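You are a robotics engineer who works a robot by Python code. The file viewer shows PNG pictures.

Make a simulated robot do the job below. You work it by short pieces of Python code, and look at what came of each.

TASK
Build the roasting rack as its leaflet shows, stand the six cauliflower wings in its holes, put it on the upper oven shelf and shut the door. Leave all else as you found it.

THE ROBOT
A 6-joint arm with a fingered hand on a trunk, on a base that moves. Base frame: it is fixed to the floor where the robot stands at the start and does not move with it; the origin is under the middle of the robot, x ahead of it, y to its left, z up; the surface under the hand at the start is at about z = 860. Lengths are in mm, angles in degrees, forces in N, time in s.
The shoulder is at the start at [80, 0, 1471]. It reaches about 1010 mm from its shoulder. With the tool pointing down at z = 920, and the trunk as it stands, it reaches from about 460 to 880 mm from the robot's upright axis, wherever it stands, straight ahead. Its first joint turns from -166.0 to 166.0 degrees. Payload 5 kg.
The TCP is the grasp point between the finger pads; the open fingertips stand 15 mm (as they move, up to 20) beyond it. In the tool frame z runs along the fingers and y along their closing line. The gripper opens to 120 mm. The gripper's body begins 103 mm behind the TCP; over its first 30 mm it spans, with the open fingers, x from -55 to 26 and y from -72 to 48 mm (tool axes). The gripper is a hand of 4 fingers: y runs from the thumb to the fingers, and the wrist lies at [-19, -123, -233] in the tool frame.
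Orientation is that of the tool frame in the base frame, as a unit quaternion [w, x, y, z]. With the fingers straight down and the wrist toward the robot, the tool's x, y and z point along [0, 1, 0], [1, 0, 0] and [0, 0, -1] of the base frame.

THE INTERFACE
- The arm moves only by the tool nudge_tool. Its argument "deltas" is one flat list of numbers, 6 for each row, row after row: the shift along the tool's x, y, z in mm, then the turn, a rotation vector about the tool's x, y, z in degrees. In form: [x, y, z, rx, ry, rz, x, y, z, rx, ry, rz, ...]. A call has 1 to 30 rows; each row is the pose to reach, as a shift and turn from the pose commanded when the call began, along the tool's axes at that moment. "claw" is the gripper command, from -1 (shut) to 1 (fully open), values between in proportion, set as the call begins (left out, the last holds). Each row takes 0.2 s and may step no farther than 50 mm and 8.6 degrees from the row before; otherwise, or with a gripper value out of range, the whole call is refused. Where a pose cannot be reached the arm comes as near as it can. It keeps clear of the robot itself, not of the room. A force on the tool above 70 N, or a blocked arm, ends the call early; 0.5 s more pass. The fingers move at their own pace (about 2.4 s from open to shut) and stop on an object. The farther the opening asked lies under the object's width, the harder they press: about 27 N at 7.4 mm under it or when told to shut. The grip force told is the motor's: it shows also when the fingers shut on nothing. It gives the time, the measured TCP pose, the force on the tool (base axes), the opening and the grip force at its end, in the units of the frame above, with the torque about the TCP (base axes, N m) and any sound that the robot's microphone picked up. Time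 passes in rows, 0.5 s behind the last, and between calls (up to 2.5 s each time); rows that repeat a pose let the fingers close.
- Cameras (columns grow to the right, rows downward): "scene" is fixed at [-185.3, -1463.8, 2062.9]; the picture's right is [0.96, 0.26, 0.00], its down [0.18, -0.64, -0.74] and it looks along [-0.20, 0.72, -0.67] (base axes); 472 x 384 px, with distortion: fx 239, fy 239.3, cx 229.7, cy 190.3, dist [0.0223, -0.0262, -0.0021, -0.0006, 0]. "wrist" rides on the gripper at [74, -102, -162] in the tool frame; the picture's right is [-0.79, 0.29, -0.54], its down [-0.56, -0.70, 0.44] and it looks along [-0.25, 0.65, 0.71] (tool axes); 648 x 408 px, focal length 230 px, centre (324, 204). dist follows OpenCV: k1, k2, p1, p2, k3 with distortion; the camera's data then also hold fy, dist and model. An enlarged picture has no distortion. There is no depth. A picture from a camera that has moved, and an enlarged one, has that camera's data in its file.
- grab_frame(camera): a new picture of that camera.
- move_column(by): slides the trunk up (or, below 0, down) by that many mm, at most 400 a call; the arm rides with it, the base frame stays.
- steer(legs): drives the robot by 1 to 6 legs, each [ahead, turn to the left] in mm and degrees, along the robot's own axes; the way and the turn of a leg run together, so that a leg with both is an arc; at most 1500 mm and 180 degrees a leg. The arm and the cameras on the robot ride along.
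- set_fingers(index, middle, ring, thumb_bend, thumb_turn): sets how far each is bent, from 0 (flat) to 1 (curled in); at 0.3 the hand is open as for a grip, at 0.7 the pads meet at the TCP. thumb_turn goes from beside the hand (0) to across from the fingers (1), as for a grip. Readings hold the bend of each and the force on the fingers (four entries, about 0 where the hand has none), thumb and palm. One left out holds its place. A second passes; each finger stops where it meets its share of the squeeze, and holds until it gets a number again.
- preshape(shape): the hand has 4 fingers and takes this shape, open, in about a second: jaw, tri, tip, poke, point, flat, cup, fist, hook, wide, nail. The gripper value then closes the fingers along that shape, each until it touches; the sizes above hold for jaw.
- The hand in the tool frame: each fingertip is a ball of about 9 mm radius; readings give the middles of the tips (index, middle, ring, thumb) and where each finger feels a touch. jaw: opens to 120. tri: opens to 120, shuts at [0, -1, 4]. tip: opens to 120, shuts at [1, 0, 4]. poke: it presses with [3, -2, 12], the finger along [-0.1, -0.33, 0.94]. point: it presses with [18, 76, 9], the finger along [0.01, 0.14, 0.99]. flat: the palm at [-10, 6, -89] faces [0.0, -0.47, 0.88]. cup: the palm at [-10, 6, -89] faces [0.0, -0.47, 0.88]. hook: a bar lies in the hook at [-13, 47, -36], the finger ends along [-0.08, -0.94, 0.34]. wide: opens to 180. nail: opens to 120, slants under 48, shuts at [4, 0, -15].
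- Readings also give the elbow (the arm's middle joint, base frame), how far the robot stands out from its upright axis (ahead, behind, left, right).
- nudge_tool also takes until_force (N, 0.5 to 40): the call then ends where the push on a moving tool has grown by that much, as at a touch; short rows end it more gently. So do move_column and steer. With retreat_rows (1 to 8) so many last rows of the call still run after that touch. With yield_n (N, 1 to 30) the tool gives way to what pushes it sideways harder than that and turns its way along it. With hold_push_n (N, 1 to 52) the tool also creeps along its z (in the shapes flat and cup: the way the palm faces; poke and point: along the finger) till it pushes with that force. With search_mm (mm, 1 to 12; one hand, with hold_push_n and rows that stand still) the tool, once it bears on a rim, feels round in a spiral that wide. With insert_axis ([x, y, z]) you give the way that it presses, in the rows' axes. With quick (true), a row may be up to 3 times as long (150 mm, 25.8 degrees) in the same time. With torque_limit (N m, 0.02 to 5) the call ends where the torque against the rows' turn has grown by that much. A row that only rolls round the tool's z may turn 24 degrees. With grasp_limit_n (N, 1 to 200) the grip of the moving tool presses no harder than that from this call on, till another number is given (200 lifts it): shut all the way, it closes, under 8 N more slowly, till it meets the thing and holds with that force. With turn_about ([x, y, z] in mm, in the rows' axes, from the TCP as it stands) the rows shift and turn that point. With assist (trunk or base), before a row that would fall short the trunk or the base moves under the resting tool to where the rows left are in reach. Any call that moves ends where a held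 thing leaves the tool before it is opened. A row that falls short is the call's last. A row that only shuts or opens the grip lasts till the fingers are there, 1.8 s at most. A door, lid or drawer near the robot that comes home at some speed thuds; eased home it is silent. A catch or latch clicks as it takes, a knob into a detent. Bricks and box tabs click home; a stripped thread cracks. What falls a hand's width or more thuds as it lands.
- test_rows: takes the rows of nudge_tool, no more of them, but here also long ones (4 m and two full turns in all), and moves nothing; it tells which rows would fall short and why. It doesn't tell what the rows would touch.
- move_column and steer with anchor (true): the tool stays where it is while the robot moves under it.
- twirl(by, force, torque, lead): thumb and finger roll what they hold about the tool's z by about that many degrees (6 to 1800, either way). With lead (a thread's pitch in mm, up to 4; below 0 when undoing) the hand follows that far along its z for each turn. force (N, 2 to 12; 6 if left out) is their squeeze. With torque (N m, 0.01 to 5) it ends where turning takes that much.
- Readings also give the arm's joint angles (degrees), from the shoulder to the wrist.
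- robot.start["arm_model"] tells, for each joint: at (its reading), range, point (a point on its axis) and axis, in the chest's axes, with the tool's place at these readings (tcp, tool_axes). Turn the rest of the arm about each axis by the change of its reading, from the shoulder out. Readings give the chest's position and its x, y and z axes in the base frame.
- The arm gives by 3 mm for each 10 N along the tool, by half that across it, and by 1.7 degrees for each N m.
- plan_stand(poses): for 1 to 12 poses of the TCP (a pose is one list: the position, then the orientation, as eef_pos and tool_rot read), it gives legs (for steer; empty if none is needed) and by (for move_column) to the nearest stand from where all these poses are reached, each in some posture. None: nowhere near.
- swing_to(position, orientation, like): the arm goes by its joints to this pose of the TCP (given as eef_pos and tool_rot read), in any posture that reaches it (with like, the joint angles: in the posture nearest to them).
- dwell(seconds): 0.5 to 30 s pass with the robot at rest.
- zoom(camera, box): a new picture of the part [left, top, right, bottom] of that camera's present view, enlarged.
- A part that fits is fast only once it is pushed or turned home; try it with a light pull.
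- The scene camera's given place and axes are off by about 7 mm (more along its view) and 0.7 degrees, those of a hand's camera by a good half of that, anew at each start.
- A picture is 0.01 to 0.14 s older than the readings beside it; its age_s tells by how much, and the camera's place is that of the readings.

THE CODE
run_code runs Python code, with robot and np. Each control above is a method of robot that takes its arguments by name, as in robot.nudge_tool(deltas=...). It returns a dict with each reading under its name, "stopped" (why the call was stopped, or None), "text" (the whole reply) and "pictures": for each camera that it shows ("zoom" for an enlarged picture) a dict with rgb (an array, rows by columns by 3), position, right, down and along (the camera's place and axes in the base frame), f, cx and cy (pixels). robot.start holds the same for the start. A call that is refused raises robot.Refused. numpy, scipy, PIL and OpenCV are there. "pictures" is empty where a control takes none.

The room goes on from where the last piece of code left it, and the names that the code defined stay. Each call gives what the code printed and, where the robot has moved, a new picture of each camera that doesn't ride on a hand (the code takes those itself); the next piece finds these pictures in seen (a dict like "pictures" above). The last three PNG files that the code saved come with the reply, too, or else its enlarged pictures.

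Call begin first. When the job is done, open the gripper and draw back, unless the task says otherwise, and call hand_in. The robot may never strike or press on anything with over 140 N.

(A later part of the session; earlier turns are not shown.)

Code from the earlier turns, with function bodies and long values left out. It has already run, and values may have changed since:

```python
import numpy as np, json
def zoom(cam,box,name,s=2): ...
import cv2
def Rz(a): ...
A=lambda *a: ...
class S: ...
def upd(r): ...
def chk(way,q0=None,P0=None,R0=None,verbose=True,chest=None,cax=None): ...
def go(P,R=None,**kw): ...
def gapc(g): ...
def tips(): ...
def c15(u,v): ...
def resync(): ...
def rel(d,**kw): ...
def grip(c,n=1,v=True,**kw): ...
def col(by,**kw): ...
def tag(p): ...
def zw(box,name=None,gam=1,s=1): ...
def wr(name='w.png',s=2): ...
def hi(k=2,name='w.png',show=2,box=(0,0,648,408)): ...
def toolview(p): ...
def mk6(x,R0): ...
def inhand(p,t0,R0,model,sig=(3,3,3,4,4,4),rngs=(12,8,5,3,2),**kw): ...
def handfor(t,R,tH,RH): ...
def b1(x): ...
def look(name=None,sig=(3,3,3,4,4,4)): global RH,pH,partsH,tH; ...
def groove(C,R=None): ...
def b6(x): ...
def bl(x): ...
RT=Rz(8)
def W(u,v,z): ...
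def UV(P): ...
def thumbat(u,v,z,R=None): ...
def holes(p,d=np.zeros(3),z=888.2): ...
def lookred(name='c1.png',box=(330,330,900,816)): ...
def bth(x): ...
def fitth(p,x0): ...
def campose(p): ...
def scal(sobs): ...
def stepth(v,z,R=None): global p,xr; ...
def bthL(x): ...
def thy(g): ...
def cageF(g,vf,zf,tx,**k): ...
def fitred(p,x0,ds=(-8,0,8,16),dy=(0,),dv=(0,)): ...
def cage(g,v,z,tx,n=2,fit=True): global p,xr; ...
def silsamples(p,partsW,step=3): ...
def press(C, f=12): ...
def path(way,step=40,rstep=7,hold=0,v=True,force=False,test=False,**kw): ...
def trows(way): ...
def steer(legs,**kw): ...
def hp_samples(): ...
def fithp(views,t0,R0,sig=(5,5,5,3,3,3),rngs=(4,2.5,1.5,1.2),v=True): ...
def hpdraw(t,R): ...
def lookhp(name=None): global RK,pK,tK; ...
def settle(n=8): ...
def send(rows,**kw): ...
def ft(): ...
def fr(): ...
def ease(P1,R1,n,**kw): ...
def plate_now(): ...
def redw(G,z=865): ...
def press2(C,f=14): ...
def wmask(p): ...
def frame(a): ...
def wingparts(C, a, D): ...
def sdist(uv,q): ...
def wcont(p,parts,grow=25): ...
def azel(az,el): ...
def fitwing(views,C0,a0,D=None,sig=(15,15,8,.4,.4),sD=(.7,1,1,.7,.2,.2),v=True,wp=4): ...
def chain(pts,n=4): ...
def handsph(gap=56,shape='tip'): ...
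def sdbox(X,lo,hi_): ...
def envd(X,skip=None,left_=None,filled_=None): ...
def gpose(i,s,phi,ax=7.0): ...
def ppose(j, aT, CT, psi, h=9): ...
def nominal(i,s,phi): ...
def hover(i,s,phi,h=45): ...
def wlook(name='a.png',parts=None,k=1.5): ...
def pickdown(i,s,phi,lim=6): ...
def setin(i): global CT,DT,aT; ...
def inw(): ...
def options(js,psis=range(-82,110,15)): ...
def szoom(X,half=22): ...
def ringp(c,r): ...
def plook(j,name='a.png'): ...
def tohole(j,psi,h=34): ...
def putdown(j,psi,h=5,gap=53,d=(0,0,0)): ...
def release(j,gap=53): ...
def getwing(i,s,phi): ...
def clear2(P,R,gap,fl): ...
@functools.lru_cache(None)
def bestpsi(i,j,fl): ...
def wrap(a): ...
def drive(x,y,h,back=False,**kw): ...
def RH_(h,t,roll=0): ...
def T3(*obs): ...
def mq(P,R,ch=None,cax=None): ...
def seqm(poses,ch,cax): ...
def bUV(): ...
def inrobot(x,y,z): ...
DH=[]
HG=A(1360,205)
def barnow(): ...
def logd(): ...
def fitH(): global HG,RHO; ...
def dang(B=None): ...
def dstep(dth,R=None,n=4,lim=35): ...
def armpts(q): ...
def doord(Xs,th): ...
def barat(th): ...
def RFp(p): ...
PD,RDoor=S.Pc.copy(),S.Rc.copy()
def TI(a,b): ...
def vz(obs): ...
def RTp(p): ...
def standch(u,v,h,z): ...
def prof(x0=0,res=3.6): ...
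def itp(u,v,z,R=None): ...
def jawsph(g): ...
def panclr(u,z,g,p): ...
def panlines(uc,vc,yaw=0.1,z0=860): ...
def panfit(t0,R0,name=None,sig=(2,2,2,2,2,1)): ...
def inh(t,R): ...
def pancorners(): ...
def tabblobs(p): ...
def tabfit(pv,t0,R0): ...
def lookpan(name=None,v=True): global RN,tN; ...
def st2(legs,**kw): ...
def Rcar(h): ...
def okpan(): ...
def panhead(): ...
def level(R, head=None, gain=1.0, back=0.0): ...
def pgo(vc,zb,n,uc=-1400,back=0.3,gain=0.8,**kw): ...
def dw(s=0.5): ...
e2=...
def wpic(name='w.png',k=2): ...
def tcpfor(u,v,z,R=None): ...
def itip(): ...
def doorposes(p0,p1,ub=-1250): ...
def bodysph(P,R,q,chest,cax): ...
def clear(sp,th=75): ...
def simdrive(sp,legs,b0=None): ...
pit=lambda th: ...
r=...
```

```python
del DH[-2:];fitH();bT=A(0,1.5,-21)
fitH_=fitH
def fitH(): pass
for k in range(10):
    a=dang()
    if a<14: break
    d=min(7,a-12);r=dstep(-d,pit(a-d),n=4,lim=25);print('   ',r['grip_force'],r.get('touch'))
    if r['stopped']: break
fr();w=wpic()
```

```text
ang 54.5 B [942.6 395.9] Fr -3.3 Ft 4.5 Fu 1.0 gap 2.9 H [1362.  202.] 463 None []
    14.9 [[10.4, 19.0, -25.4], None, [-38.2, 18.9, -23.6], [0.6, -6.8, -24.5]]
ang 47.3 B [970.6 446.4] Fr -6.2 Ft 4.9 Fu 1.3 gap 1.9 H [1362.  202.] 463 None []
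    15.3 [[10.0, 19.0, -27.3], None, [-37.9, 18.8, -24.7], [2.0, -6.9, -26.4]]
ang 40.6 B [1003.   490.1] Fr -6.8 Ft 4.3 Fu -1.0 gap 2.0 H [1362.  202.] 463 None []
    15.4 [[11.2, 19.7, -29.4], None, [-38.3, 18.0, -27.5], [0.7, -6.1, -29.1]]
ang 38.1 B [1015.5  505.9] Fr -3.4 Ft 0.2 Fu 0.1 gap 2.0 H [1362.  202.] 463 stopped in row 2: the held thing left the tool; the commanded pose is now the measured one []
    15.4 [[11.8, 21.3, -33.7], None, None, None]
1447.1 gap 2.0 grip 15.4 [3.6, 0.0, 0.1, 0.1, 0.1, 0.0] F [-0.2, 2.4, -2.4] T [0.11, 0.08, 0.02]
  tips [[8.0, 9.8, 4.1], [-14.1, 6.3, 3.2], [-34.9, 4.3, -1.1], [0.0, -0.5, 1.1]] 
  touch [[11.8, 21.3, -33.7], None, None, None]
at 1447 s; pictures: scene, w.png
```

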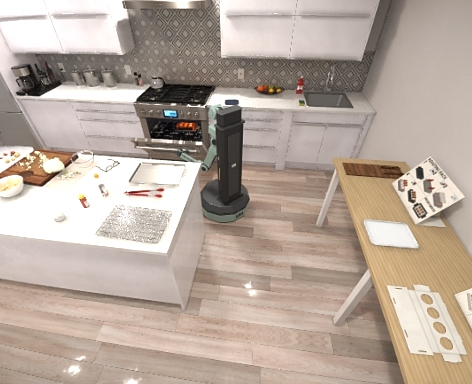

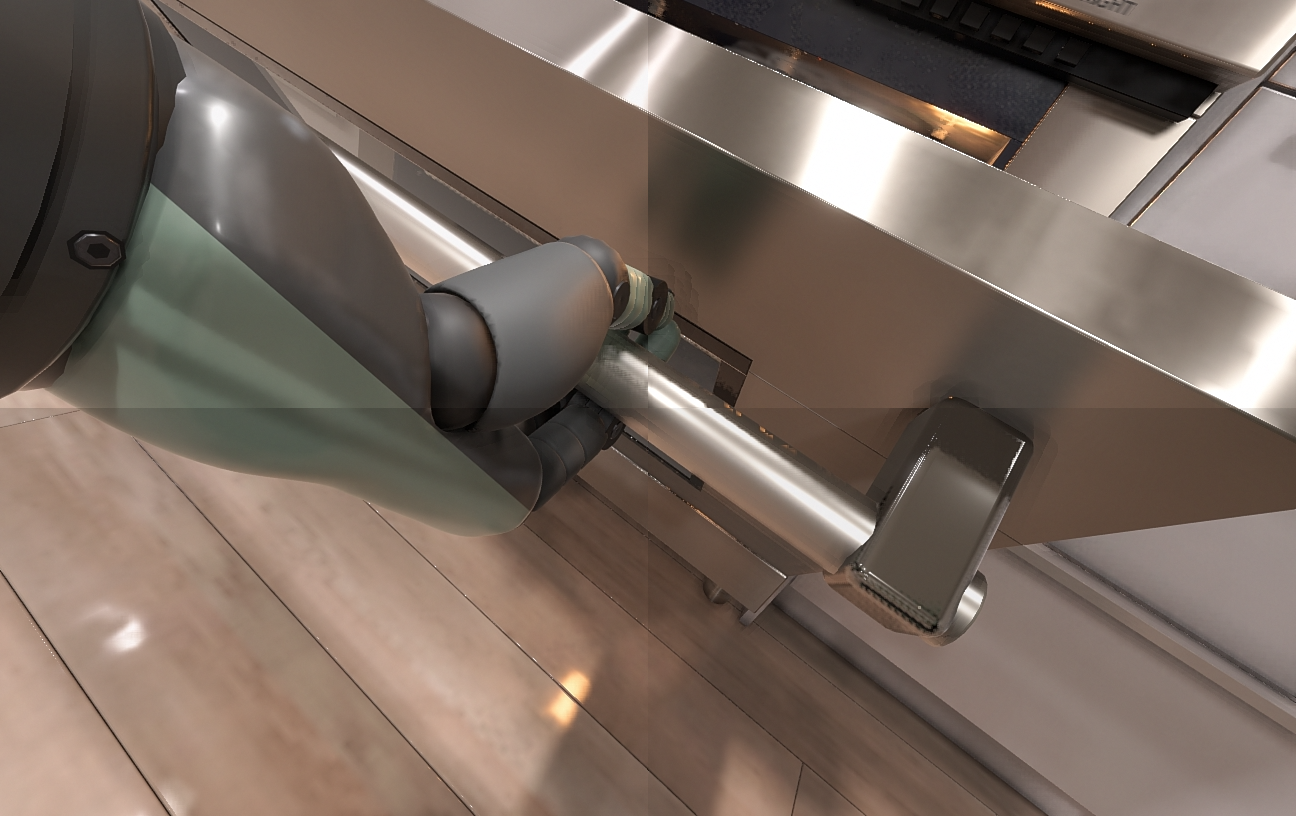

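```python
def reseat(bnow,bnew=(0,-0.5,-13)):
    global bT
    X=S.P+S.R@A(*bnow);B=UV(X)[1:];print('bar',B.round(1),'r',np.linalg.norm(B-HG).round(1),'ang',dang(B).round(1))
    grip(gapc(24),n=4,v=False)
    bT=A(*bnew);r=go(X-S.Rc@bT,S.Rc,step=4,hold=1,v=False,until_force=6);print(r['stopped'],r['finger forces'])
    grip(-1,n=7,v=False,grasp_limit_n=15);fr()
reseat((0,6.5,-33.5))
```

```text
bar [1004.1  498.8] r 465.2 ang 39.7
None [0.0, 0.1, 0.0, 0.0, 0.0, 0.0]
1452.5 gap 4.6 grip 14.9 [12.6, 1.8, 2.2, 0.1, 15.2, 0.0] F [-0.43, 2.32, -0.03] T [-0.01, 0.0, -0.1]
  tips [[7.1, 10.9, 5.7], [-13.8, 7.0, 3.3], [-35.5, 12.1, -0.2], [0.5, -13.2, 3.2]] 
  touch [[8.3, 14.2, -13.0], [-13.6, 7.2, -6.3], [-36.0, 8.3, -7.3], [0.0, -11.8, -12.2]]
at 1453 s; pictures: scene
```

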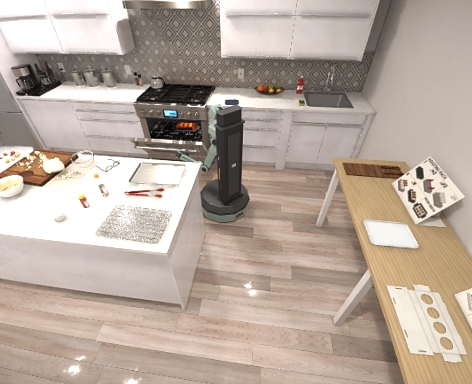

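```python
def bar_in_hand():
    T=S.r.get('touch') or [None]*4
    if T[0] and T[3]:
        a,b=A(*T[0][1:]),A(*T[3][1:]);m=(a+b)/2;d=np.linalg.norm(a-b)/2;n=A(-(a-b)[1],(a-b)[0])/(2*d)
        if n[1]>0:n=-n
        c=m+n*np.sqrt(max(14.5**2-d*d,9));return A(0,c[0]-2,c[1]+6.5)
    return None
print(bar_in_hand())
for k in range(10):
    a=dang()
    if a<15: break
    d=min(6.5,a-13.5);r=dstep(-d,pit(a-d),n=4,lim=25);b=bar_in_hand();print('   ',r['grip_force'],r.get('touch'),b)
    if r['stopped']: break
    if b is not None: bT=b
fr();w=wpic()
```

```text
[  0.    -1.   -12.51]
ang 33.1 B [1041.1  536.9] Fr -6.7 Ft 4.0 Fu -1.3 gap 3.7 H [1362.  202.] 463 None []
    15.3 [[10.4, 16.1, -18.4], None, [-35.9, 12.1, -13.5], [1.6, -10.9, -22.4]] [  0.     1.32 -18.75]
ang 27.4 B [1076.3  567. ] Fr -4.3 Ft 4.4 Fu -0.9 gap 4.4 H [1362.  202.] 463 None []
    14.8 [[10.6, 16.3, -20.7], None, None, [0.9, -11.7, -22.9]] [  0.     0.58 -18.9 ]
ang 25.0 B [1092.6  577.1] Fr -8.1 Ft -1.2 Fu 0.4 gap 1.1 H [1362.  202.] 463 stopped in row 2: the held thing left the tool; the commanded pose is now the measured one []
    15.3 [[10.5, 17.7, -31.2], None, None, [1.0, -8.2, -29.7]] [  0.     2.38 -30.42]
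1459.4 gap 1.1 grip 15.3 [8.9, 0.1, 0.0, 0.1, 1.3, 0.0] F [-0.4, 5.7, -5.9] T [0.24, 0.13, 0.05]
  tips [[8.8, 7.5, 6.0], [-14.1, 5.6, 2.3], [-34.9, 7.7, -1.2], [1.0, -4.8, 0.9]] 
  touch [[10.5, 17.7, -31.2], None, None, [1.0, -8.2, -29.7]]
at 1459 s; pictures: scene, w.png
```

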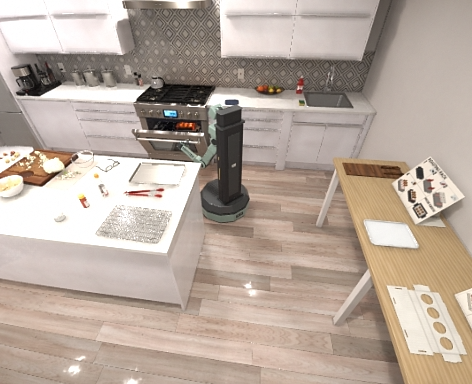

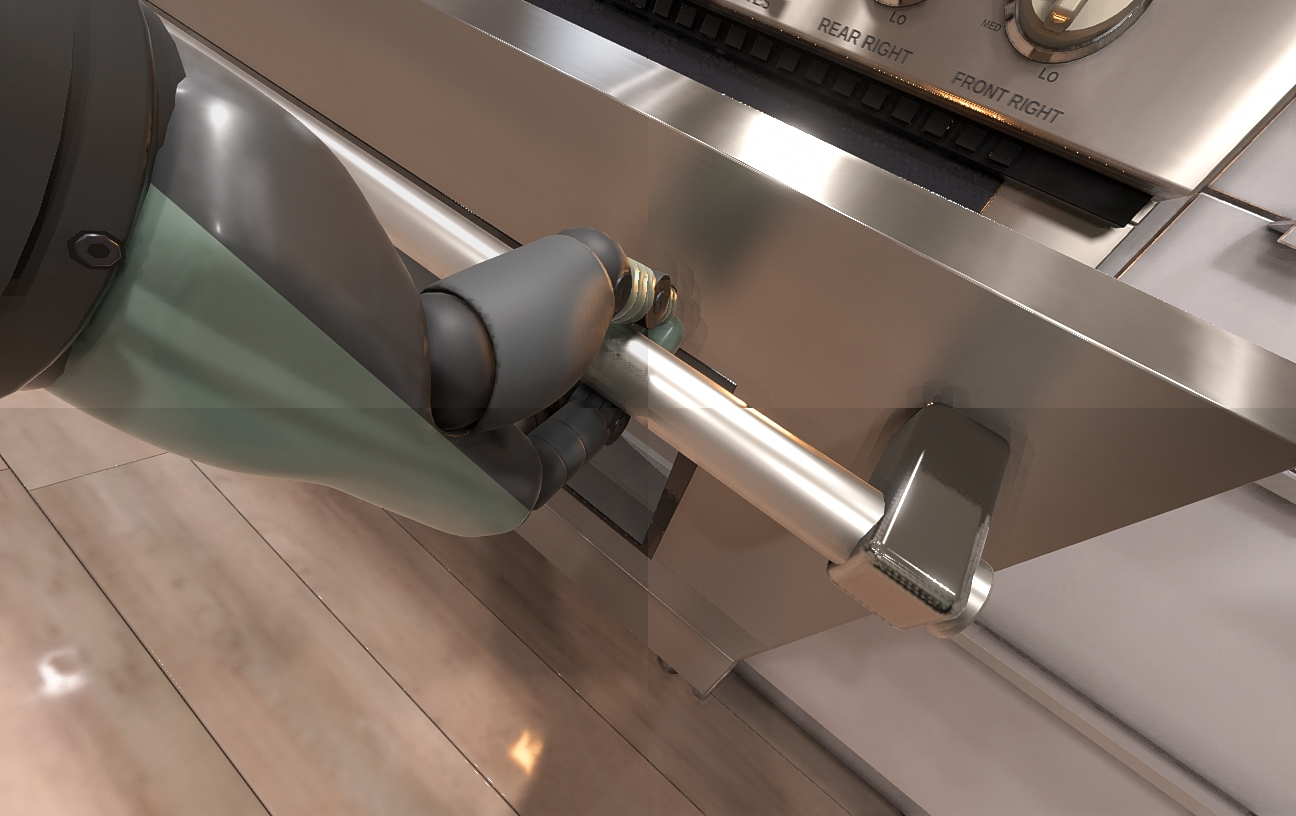

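```python
bT=A(0,3,-36)
for k in range(10):
    a=dang()
    if a<9.5: break
    d=min(4.5,a-8.5);r=dstep(-d,pit(a-d),n=4,lim=20);print('   ',r['grip_force'],r['finger forces'],r.get('touch'))
    if r['stopped'] and 'left the tool' not in r['stopped']: break
fr();w=wpic()
```

```text
ang 23.0 B [1105.3  587.9] Fr -4.0 Ft 4.0 Fu -0.7 gap 0.3 H [1362.  202.] 463 None []
    14.1 [5.0, 0.0, 0.1, 0.1, 0.0, 0.1] [[11.2, 19.4, -44.3], None, None, None]
ang 18.6 B [1135.5  606.1] Fr -5.5 Ft 3.7 Fu -0.4 gap 0.3 H [1362.  202.] 463 None []
    15.2 [5.3, 0.0, 0.1, 0.0, 0.1, 0.0] [[10.9, 18.9, -44.0], None, None, None]
ang 14.1 B [1168.4  621.8] Fr -1.8 Ft 3.6 Fu -0.3 gap 0.1 H [1362.  202.] 463 None []
    15.3 [1.7, 0.0, 0.0, 0.1, 0.0, 0.0] [[10.8, 17.5, -43.4], None, None, None]
ang 9.8 B [1200.8  634.8] Fr -2.6 Ft 4.2 Fu -0.3 gap 0.1 H [1362.  202.] 463 None []
    14.7 [2.0, 0.0, 0.0, 0.0, 0.1, 0.1] [[10.7, 18.2, -42.5], None, None, None]
ang 8.4 B [1211.1  639.5] Fr -1.3 Ft 4.6 Fu -1.0 gap 0.1 H [1362.  202.] 463 None []
    15.2 [1.2, 0.1, 0.0, 0.1, 0.1, 0.1] [[10.9, 17.0, -43.1], None, None, None]
1468.8 gap 0.1 grip 15.2 [1.2, 0.1, 0.0, 0.1, 0.1, 0.1] F [-0.48, -4.0, -2.72] T [0.0, 0.06, -0.04]
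  tips [[8.0, 7.4, 5.9], [-13.6, 3.5, 2.5], [-34.9, 7.7, -1.2], [-0.1, -4.3, 0.7]] 
  touch [[10.9, 17.0, -43.1], None, None, None]
at 1469 s; pictures: scene, w.png
```

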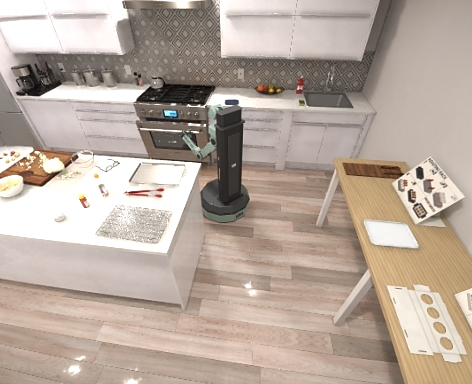

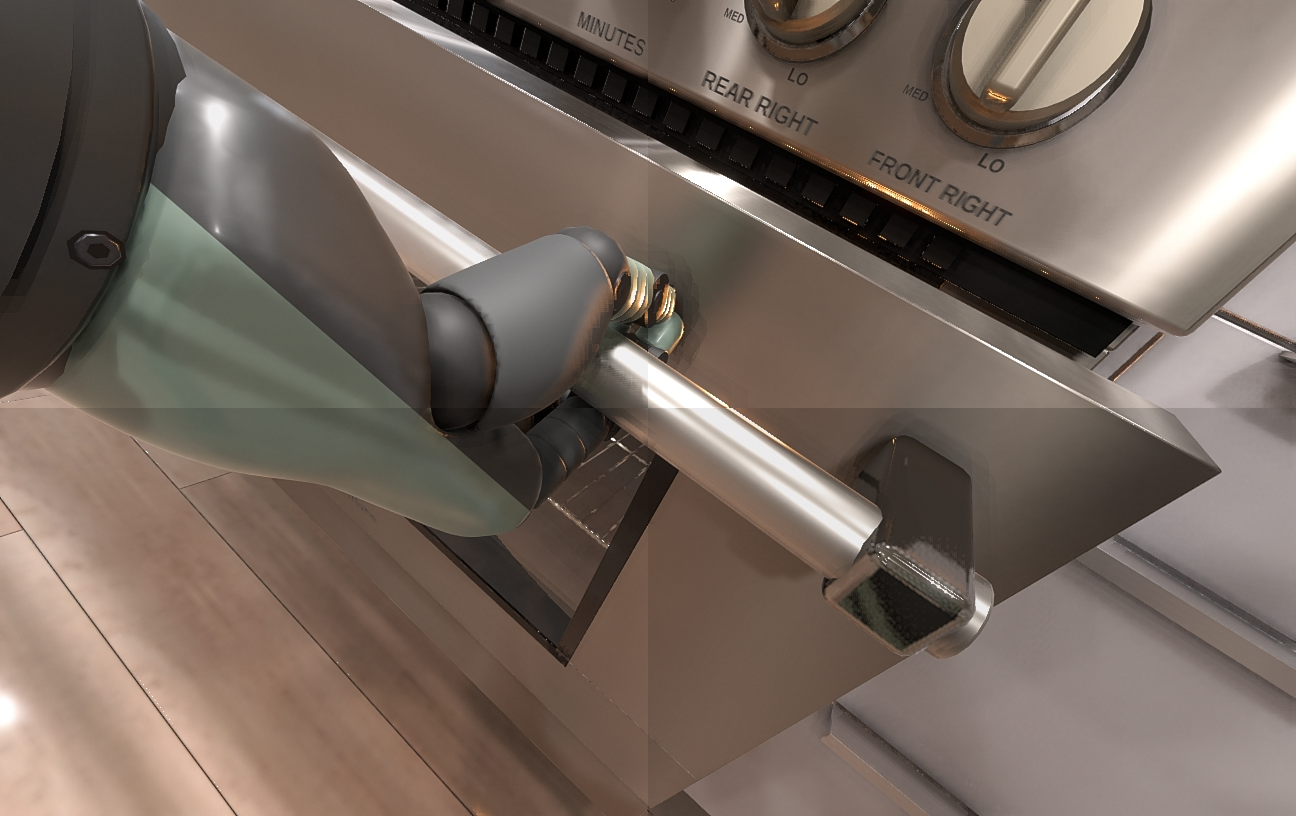

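```python
for k in range(10):
    a=dang()
    if a<-1.0: break
    d=1.5 if a>1.2 else 0.7
    r=dstep(-d,S.Rc,n=5,lim=22);print('   ',r['grip_force'],r['finger forces'],r.get('touch'),[l for l in r['text'].split('\n') if 'click' in l or 'thud' in l or 'hear' in l])
    F=np.array(r.get('mean force',r['ft_force']))@RT
    if r['stopped'] and 'left the tool' not in r['stopped']: break
    if F[1]<-8: break
fr();w=wpic()
```

```text
ang 6.9 B [1222.4  642.6] Fr -1.4 Ft 4.5 Fu 0.8 gap 0.1 H [1362.  202.] 463 None []
    15.2 [1.3, 0.0, 0.0, 0.0, 0.0, 0.1] [[11.5, 17.5, -43.6], None, None, None] []
ang 5.2 B [1235.7  645.9] Fr -0.8 Ft 0.7 Fu -0.9 gap 0.0 H [1362.  202.] 463 None []
    15.1 [0.9, 0.1, 0.0, 0.0, 0.0, 0.0] [[10.8, 16.9, -42.8], None, None, None] []
ang 3.7 B [1247.4  649.2] Fr -2.4 Ft -1.7 Fu -0.1 gap 0.0 H [1362.  202.] 463 None []
    14.6 [3.5, 0.1, 0.0, 0.0, 0.1, 0.0] [[11.0, 17.5, -37.5], None, None, None] []
ang 2.0 B [1260.7  651.8] Fr -1.1 Ft -6.2 Fu -0.1 gap 0.0 H [1362.  202.] 463 None []
    15.2 [5.8, 0.0, 0.0, 0.1, 2.0, 0.0] [[10.5, 16.8, -34.2], None, None, [1.1, -10.1, -32.4]] []
ang 0.4 B [1273.1  655.4] Fr -3.1 Ft -3.5 Fu 1.1 gap 0.0 H [1362.  202.] 463 None []
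    15.1 [5.8, 0.0, 0.1, 0.0, 2.2, 0.1] [[10.4, 16.7, -33.5], None, None, [0.6, -10.1, -31.8]] ['heard: click']
ang 0.0 B [1276.3  656.4] Fr -3.4 Ft -0.2 Fu 0.3 gap 0.0 H [1362.  202.] 463 None []
    14.9 [3.4, 0.1, 0.1, 0.0, 0.7, 0.0] [[9.9, 16.3, -35.2], None, None, [0.9, -10.0, -34.4]] []
ang -0.6 B [1281.3  656.5] Fr -2.1 Ft 0.3 Fu 0.4 gap 0.0 H [1362.  202.] 463 None []
    15.4 [1.9, 0.0, 0.1, 0.1, 0.1, 0.1] [[10.9, 16.6, -44.0], None, None, None] []
ang -1.0 B [1284.7  658.1] Fr -1.6 Ft 5.4 Fu -0.7 gap 0.0 H [1362.  202.] 463 None []
    14.7 [1.2, 0.0, 0.1, 0.0, 0.0, 0.0] [[11.0, 17.0, -44.4], None, None, None] []
1481.6 gap 0.0 grip 14.7 [1.2, 0.0, 0.1, 0.0, 0.0, 0.0] F [0.01, -5.13, -2.45] T [0.01, 0.03, -0.03]
  tips [[9.0, 6.3, 6.2], [-13.7, 4.2, 2.4], [-34.9, 7.7, -1.2], [-0.5, -4.0, 1.2]] 
  touch [[11.0, 17.0, -44.4], None, None, None]
at 1482 s; pictures: scene, w.png
```

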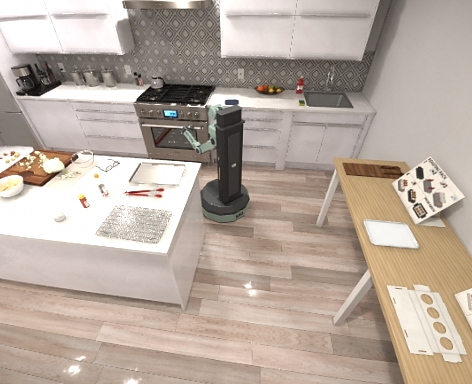

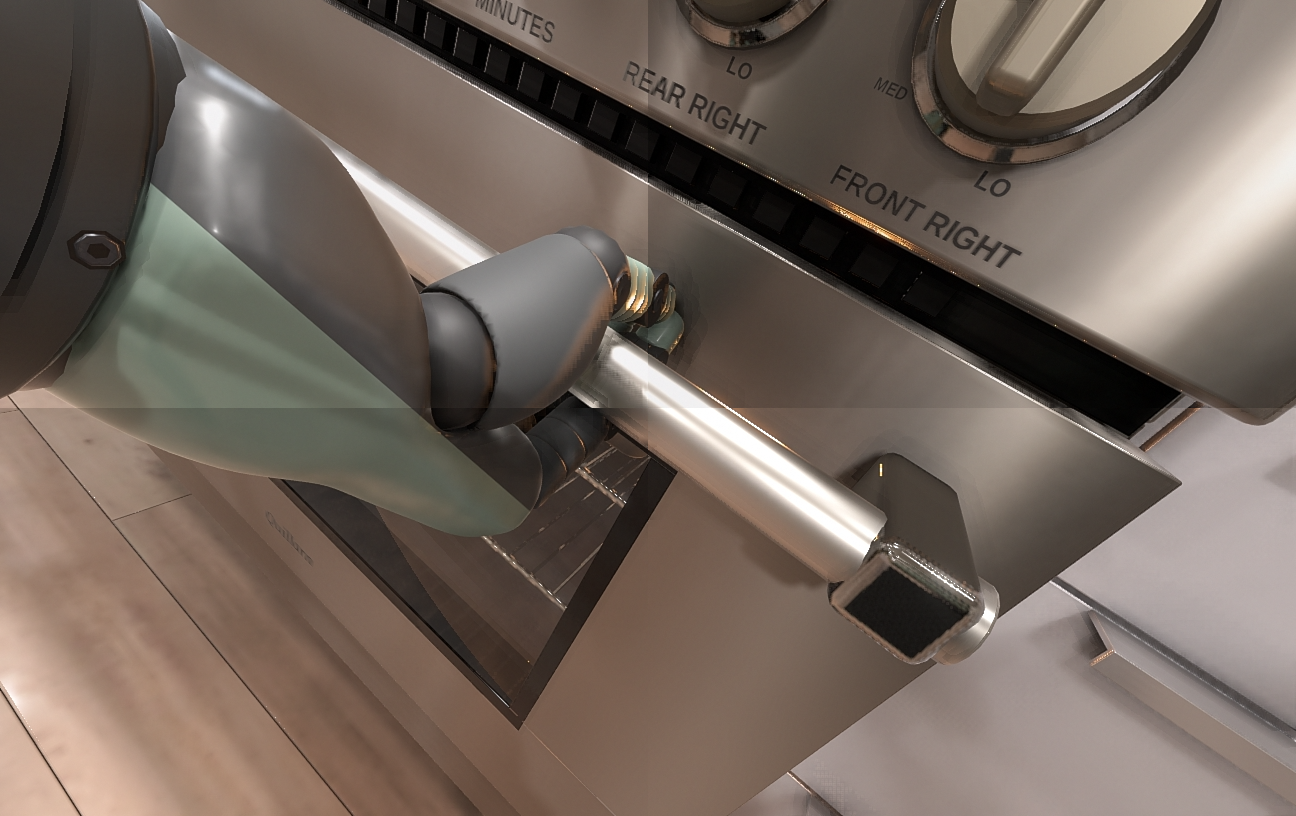

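```python
print((tips()@RT).round(1))
r=rel(e2*3,step=1,until_force=5,hold=1,v=False);dw();print((tips()@RT).round(1))
resync()
r=go(S.Pc-S.Rc@A(0,0,9)+S.Rc@A(0,2,0),S.Rc,step=3,hold=1,v=False);dw();fr()
grip(gapc(56),n=7,v=False,grasp_limit_n=200);fr()
r=go(S.Pc-S.Rc@A(0,0,70),S.Rc,step=6,until_force=3,v=False);print(r['stopped'],UV(S.P).round(1));fr()
```

```text
[[-1241.3  1326.5   664.6]
 [-1264.1  1322.4   665.7]
 [-1285.3  1319.9   661.5]
 [-1250.9  1319.3   673.5]]
1483.4 [-1250.3  1319.1   669.6] F [-0.  -2.4 -2.3] T [ 0.08  0.05 -0.07] [2.2, 0.0, 0.1, 0.0, 0.0, 0.0]
[[-1241.2  1326.6   664.9]
 [-1264.   1322.5   666. ]
 [-1285.2  1319.9   661.8]
 [-1250.8  1319.4   673.8]]
1484.9 [-1249.3  1313.3   664.9] F [-0.3  3.6  0.4] T [0.07 0.04 0.02] [2.7, 0.0, 0.0, 0.0, 2.4, 0.1]
1484.9 gap 0.0 grip 15.2 [2.7, 0.0, 0.0, 0.0, 2.4, 0.1] F [-0.81, 3.52, 0.36] T [0.06, 0.05, 0.02]
  tips [[9.0, 6.3, 6.2], [-13.7, 4.2, 2.4], [-34.9, 7.7, -1.2], [-0.5, -4.0, 1.2]] 
  touch [[10.9, 15.3, -33.7], None, None, [0.4, -11.7, -32.3]]
1488.1 gap 56.0 grip 0.0 [0.0, 0.0, 0.1, 0.0, 0.0, 0.0] F [-0.05, 0.51, 0.05] T [0.01, -0.01, -0.01]
  tips [[8.6, 37.0, 5.4], [-14.0, 36.7, 3.7], [-36.0, 38.6, -0.4], [0.0, -38.9, 3.0]] 
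  touch None
None [-1250.1  1243.5   650.3]
1491.3 gap 56.0 grip 0.1 [0.1, 0.0, 0.0, 0.0, 0.0, 0.0] F [0.0, -1.4, -1.1] T [0.03, 0.01, 0.01]
  tips [[8.6, 37.0, 5.4], [-14.0, 36.7, 3.7], [-36.0, 38.6, -0.4], [0.0, -38.9, 3.0]] 
  touch None
at 1491 s; pictures: scene
```

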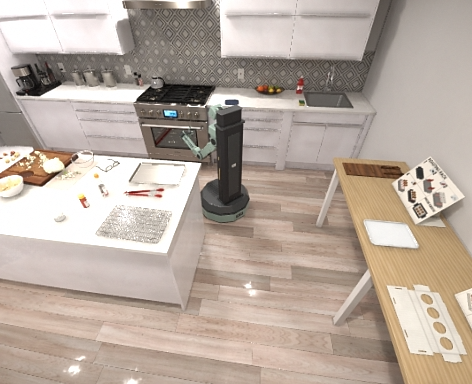

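```python
S.learn=True
Rv=Rz(15)@RFp(0)
path([(W(-1260,1150,630),S.Rc),(W(-1380,1130,470),Rv)],step=30,rstep=5,test=True)
w=wpic();p=zoom('scene',(125,95,225,176),'z.png',2)
```

```text
t 1494.0 P [-1521.8   926.5   470.3] err [ 2.04 -0.44  0.3 ] [-0.03 -0.25  0.1 ] F [ 0.2  0.2 -0.4] T [-0.04, -0.01, -0.02] gap 56.0 grip 0.1 q [ -19.   34.    0.   67.  -41.  -67. -126.] stop None {}
at 1494 s; pictures: scene, w.png, z.png
```

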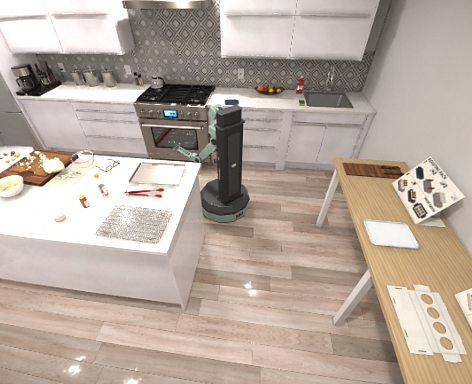

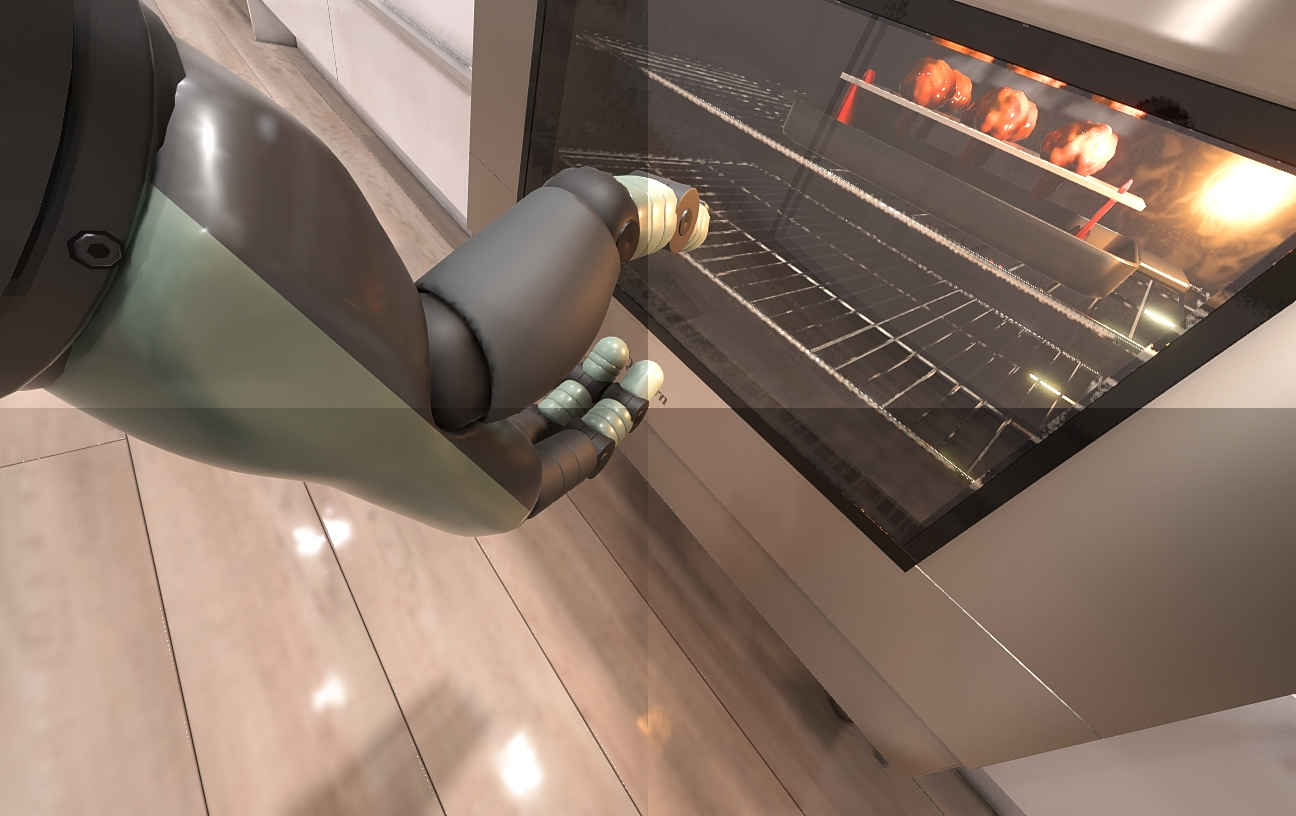

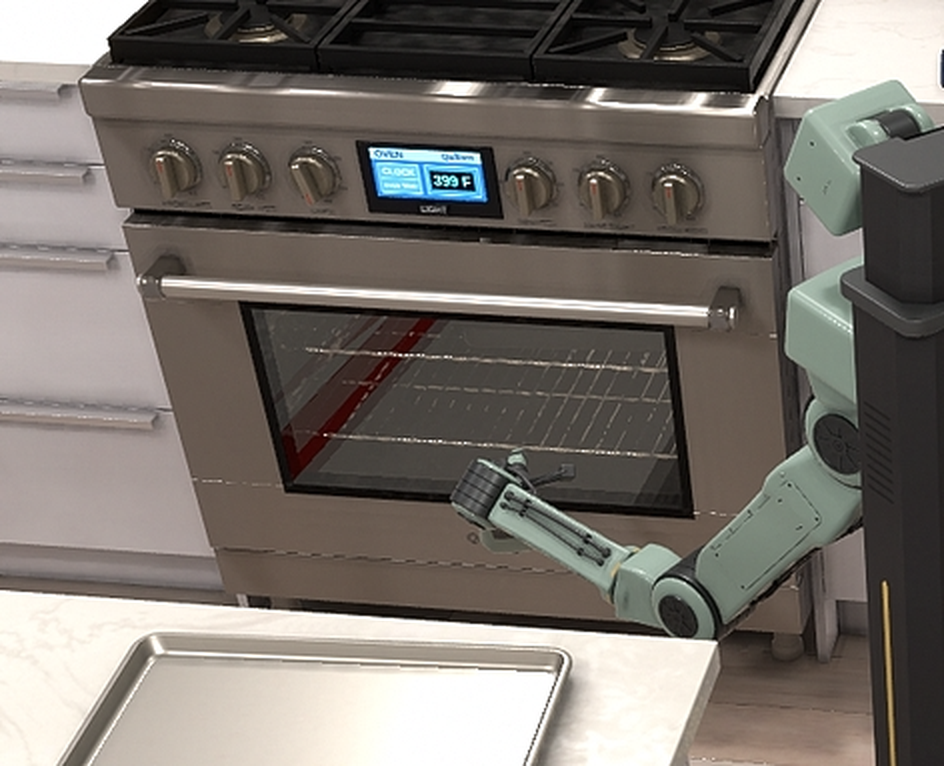

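```python
p=robot.zoom(camera='wrist',box=[648-615,408-150,648-385,408-5])['pictures']['zoom']
im=cv2.rotate(p['rgb'],cv2.ROTATE_180);im=cv2.resize(im,None,fx=2,fy=2,interpolation=cv2.INTER_CUBIC);cv2.imwrite('c.png',cv2.cvtColor(im,cv2.COLOR_RGB2BGR))
path([(W(-1243,956,600),Rz(20)@RFp(5))],step=35,rstep=5,test=True,claw=1.0)
col(200)
st2([(-200,0)]) if False else None
upd(robot.dwell(seconds=2))
now=robot.grab_frame(camera='scene')['pictures']['scene']['rgb'];s0=robot.start['pictures']['scene']['rgb']
im=np.hstack([s0,now]);im=cv2.resize(im,None,fx=2,fy=2,interpolation=cv2.INTER_CUBIC);cv2.imwrite('cmp.png',cv2.cvtColor(im,cv2.COLOR_RGB2BGR))
p=zoom('scene',(325,140,472,384),'t.png',2)
print(S.r['finger_gap'],UV(S.P))
```

```text
t 1496.0 P [-1362.5   773.9   599.6] err [ 1.45  0.2  -0.4 ] [-0.3  -0.08  0.27] F [-0.3  1.  -0.5] T [0.01, 0.01, -0.01] gap 117.9 grip 0.0 q [ -33.   12.    0.  123.  -45.  -93. -144.] stop None {}
t 1499.0 P [-1361.8   774.3   799.6] err [ 1.45  0.2  -0.4 ] [-0.3  -0.08  0.27] F [ 1.1  0.7 -0.1] T [0.01, -0.01, 0.03] gap 118.0 grip 0.0 q [ -33.   12.    0.  123.  -46.  -93. -143.] stop None {}
118.0 [-1240.79   956.29   800.1 ]
at 1501 s; pictures: scene, c.png, cmp.png, t.png
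```

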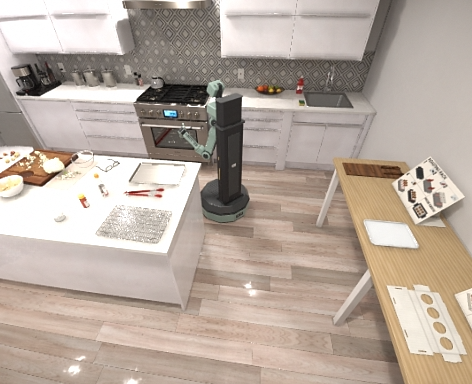

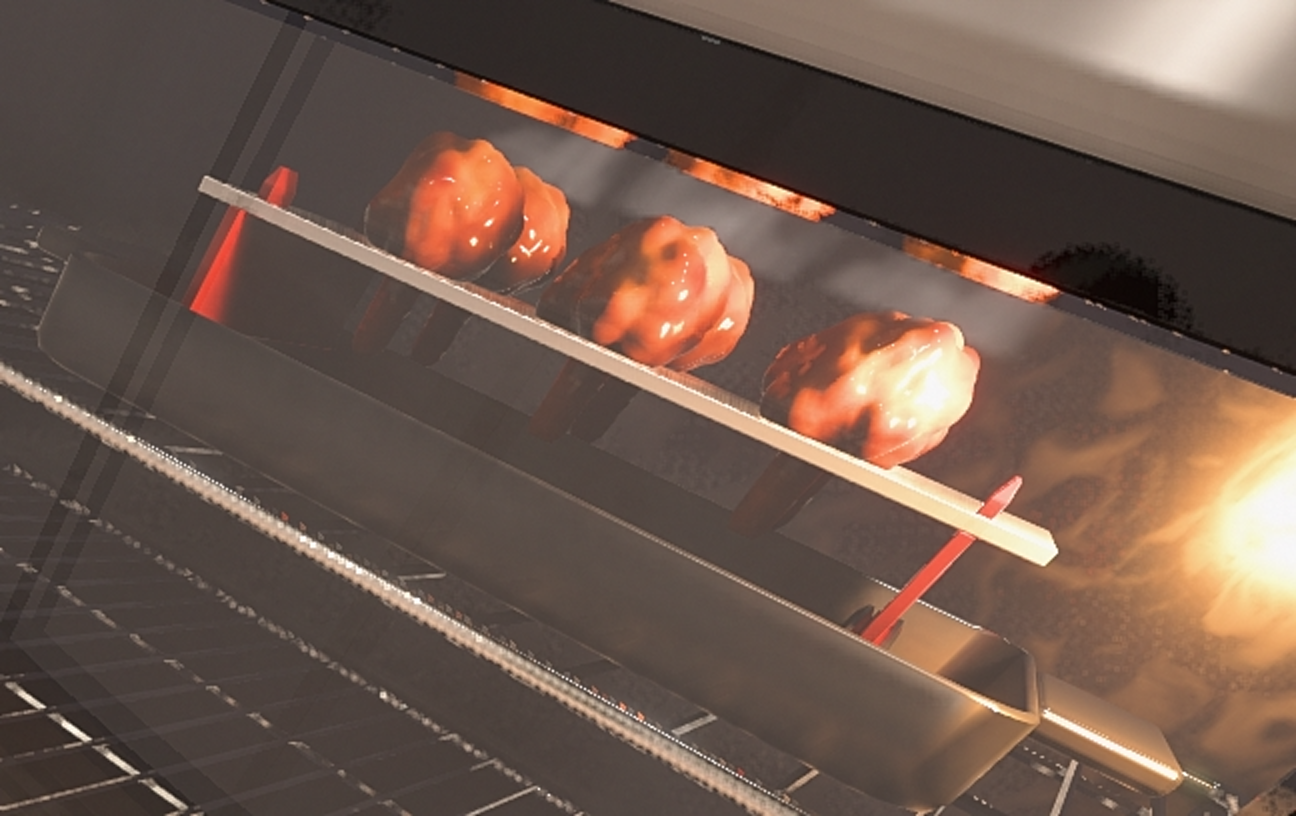

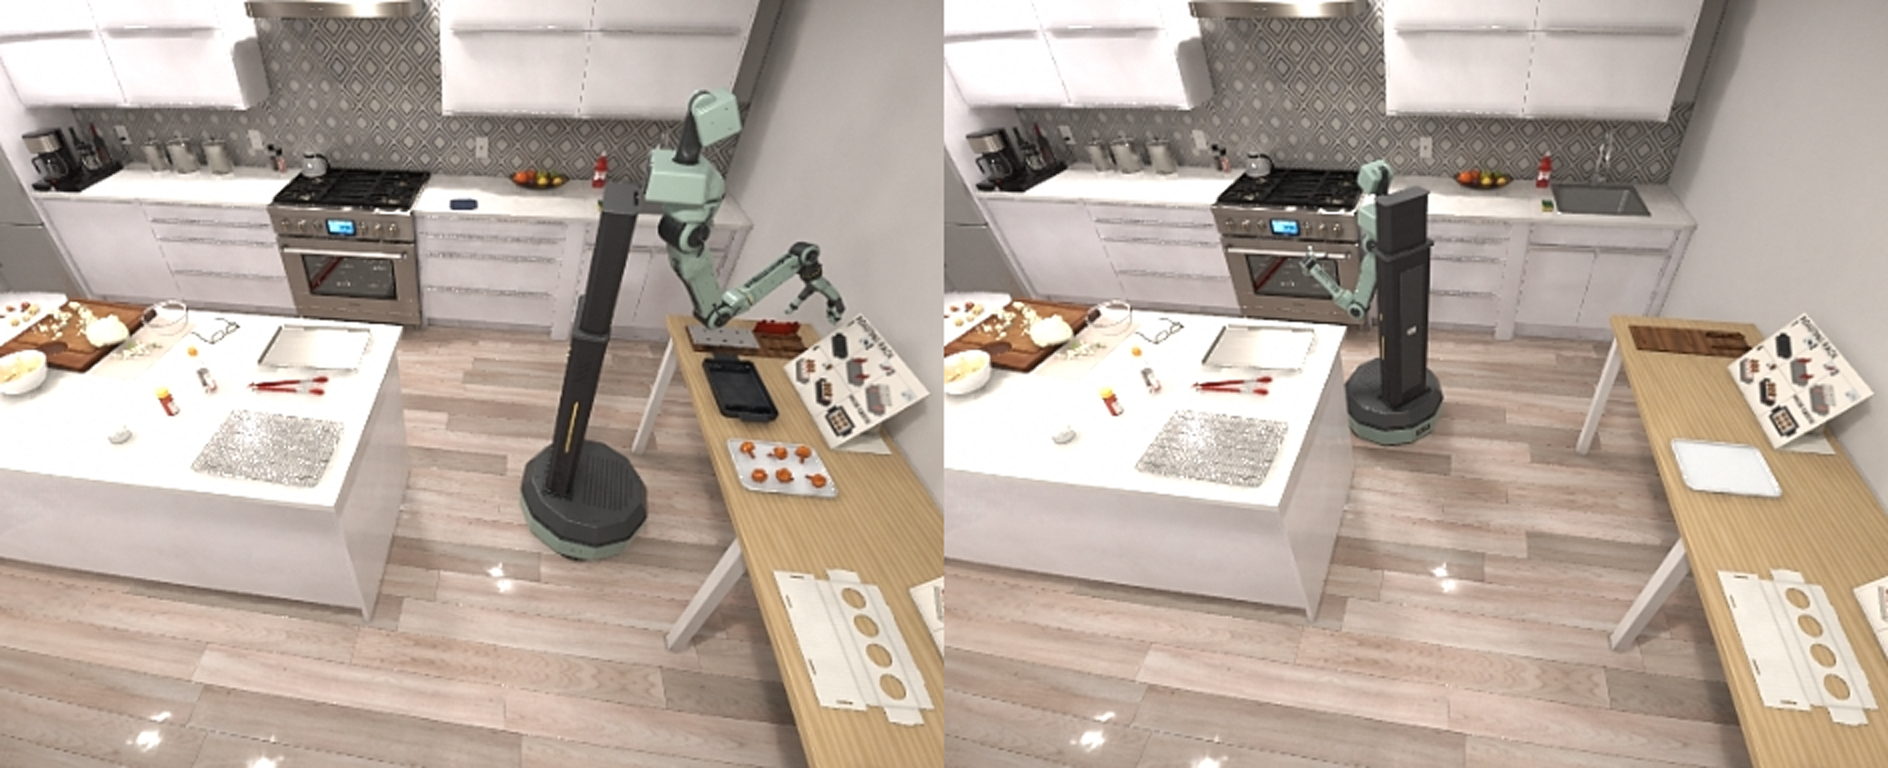

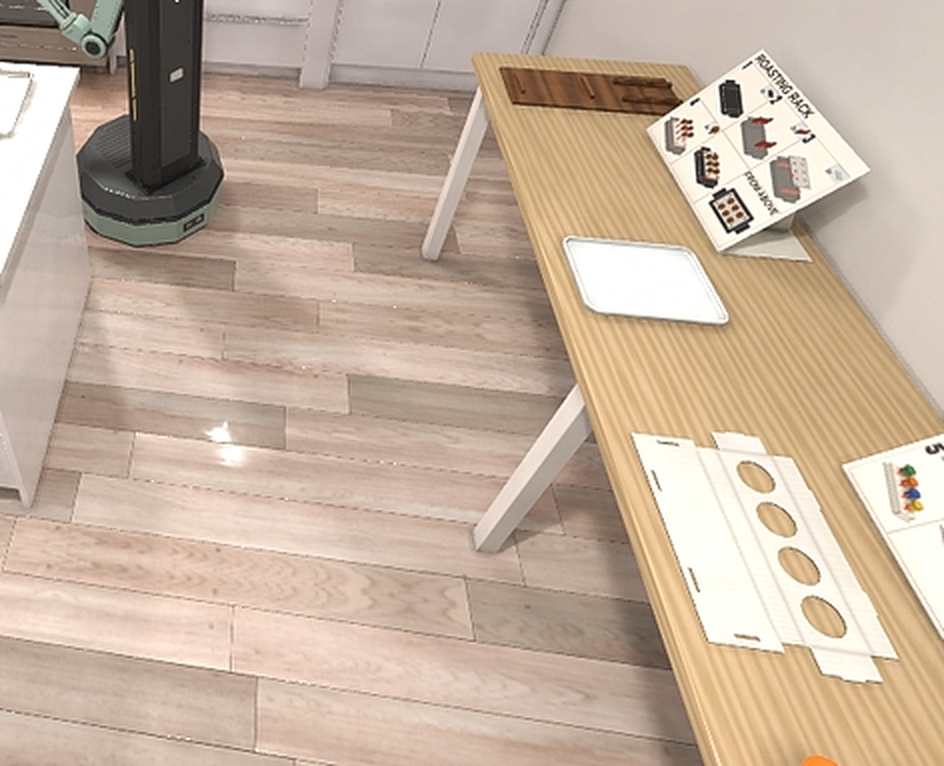

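Request:
hand_in()

```text
Handed in.
```

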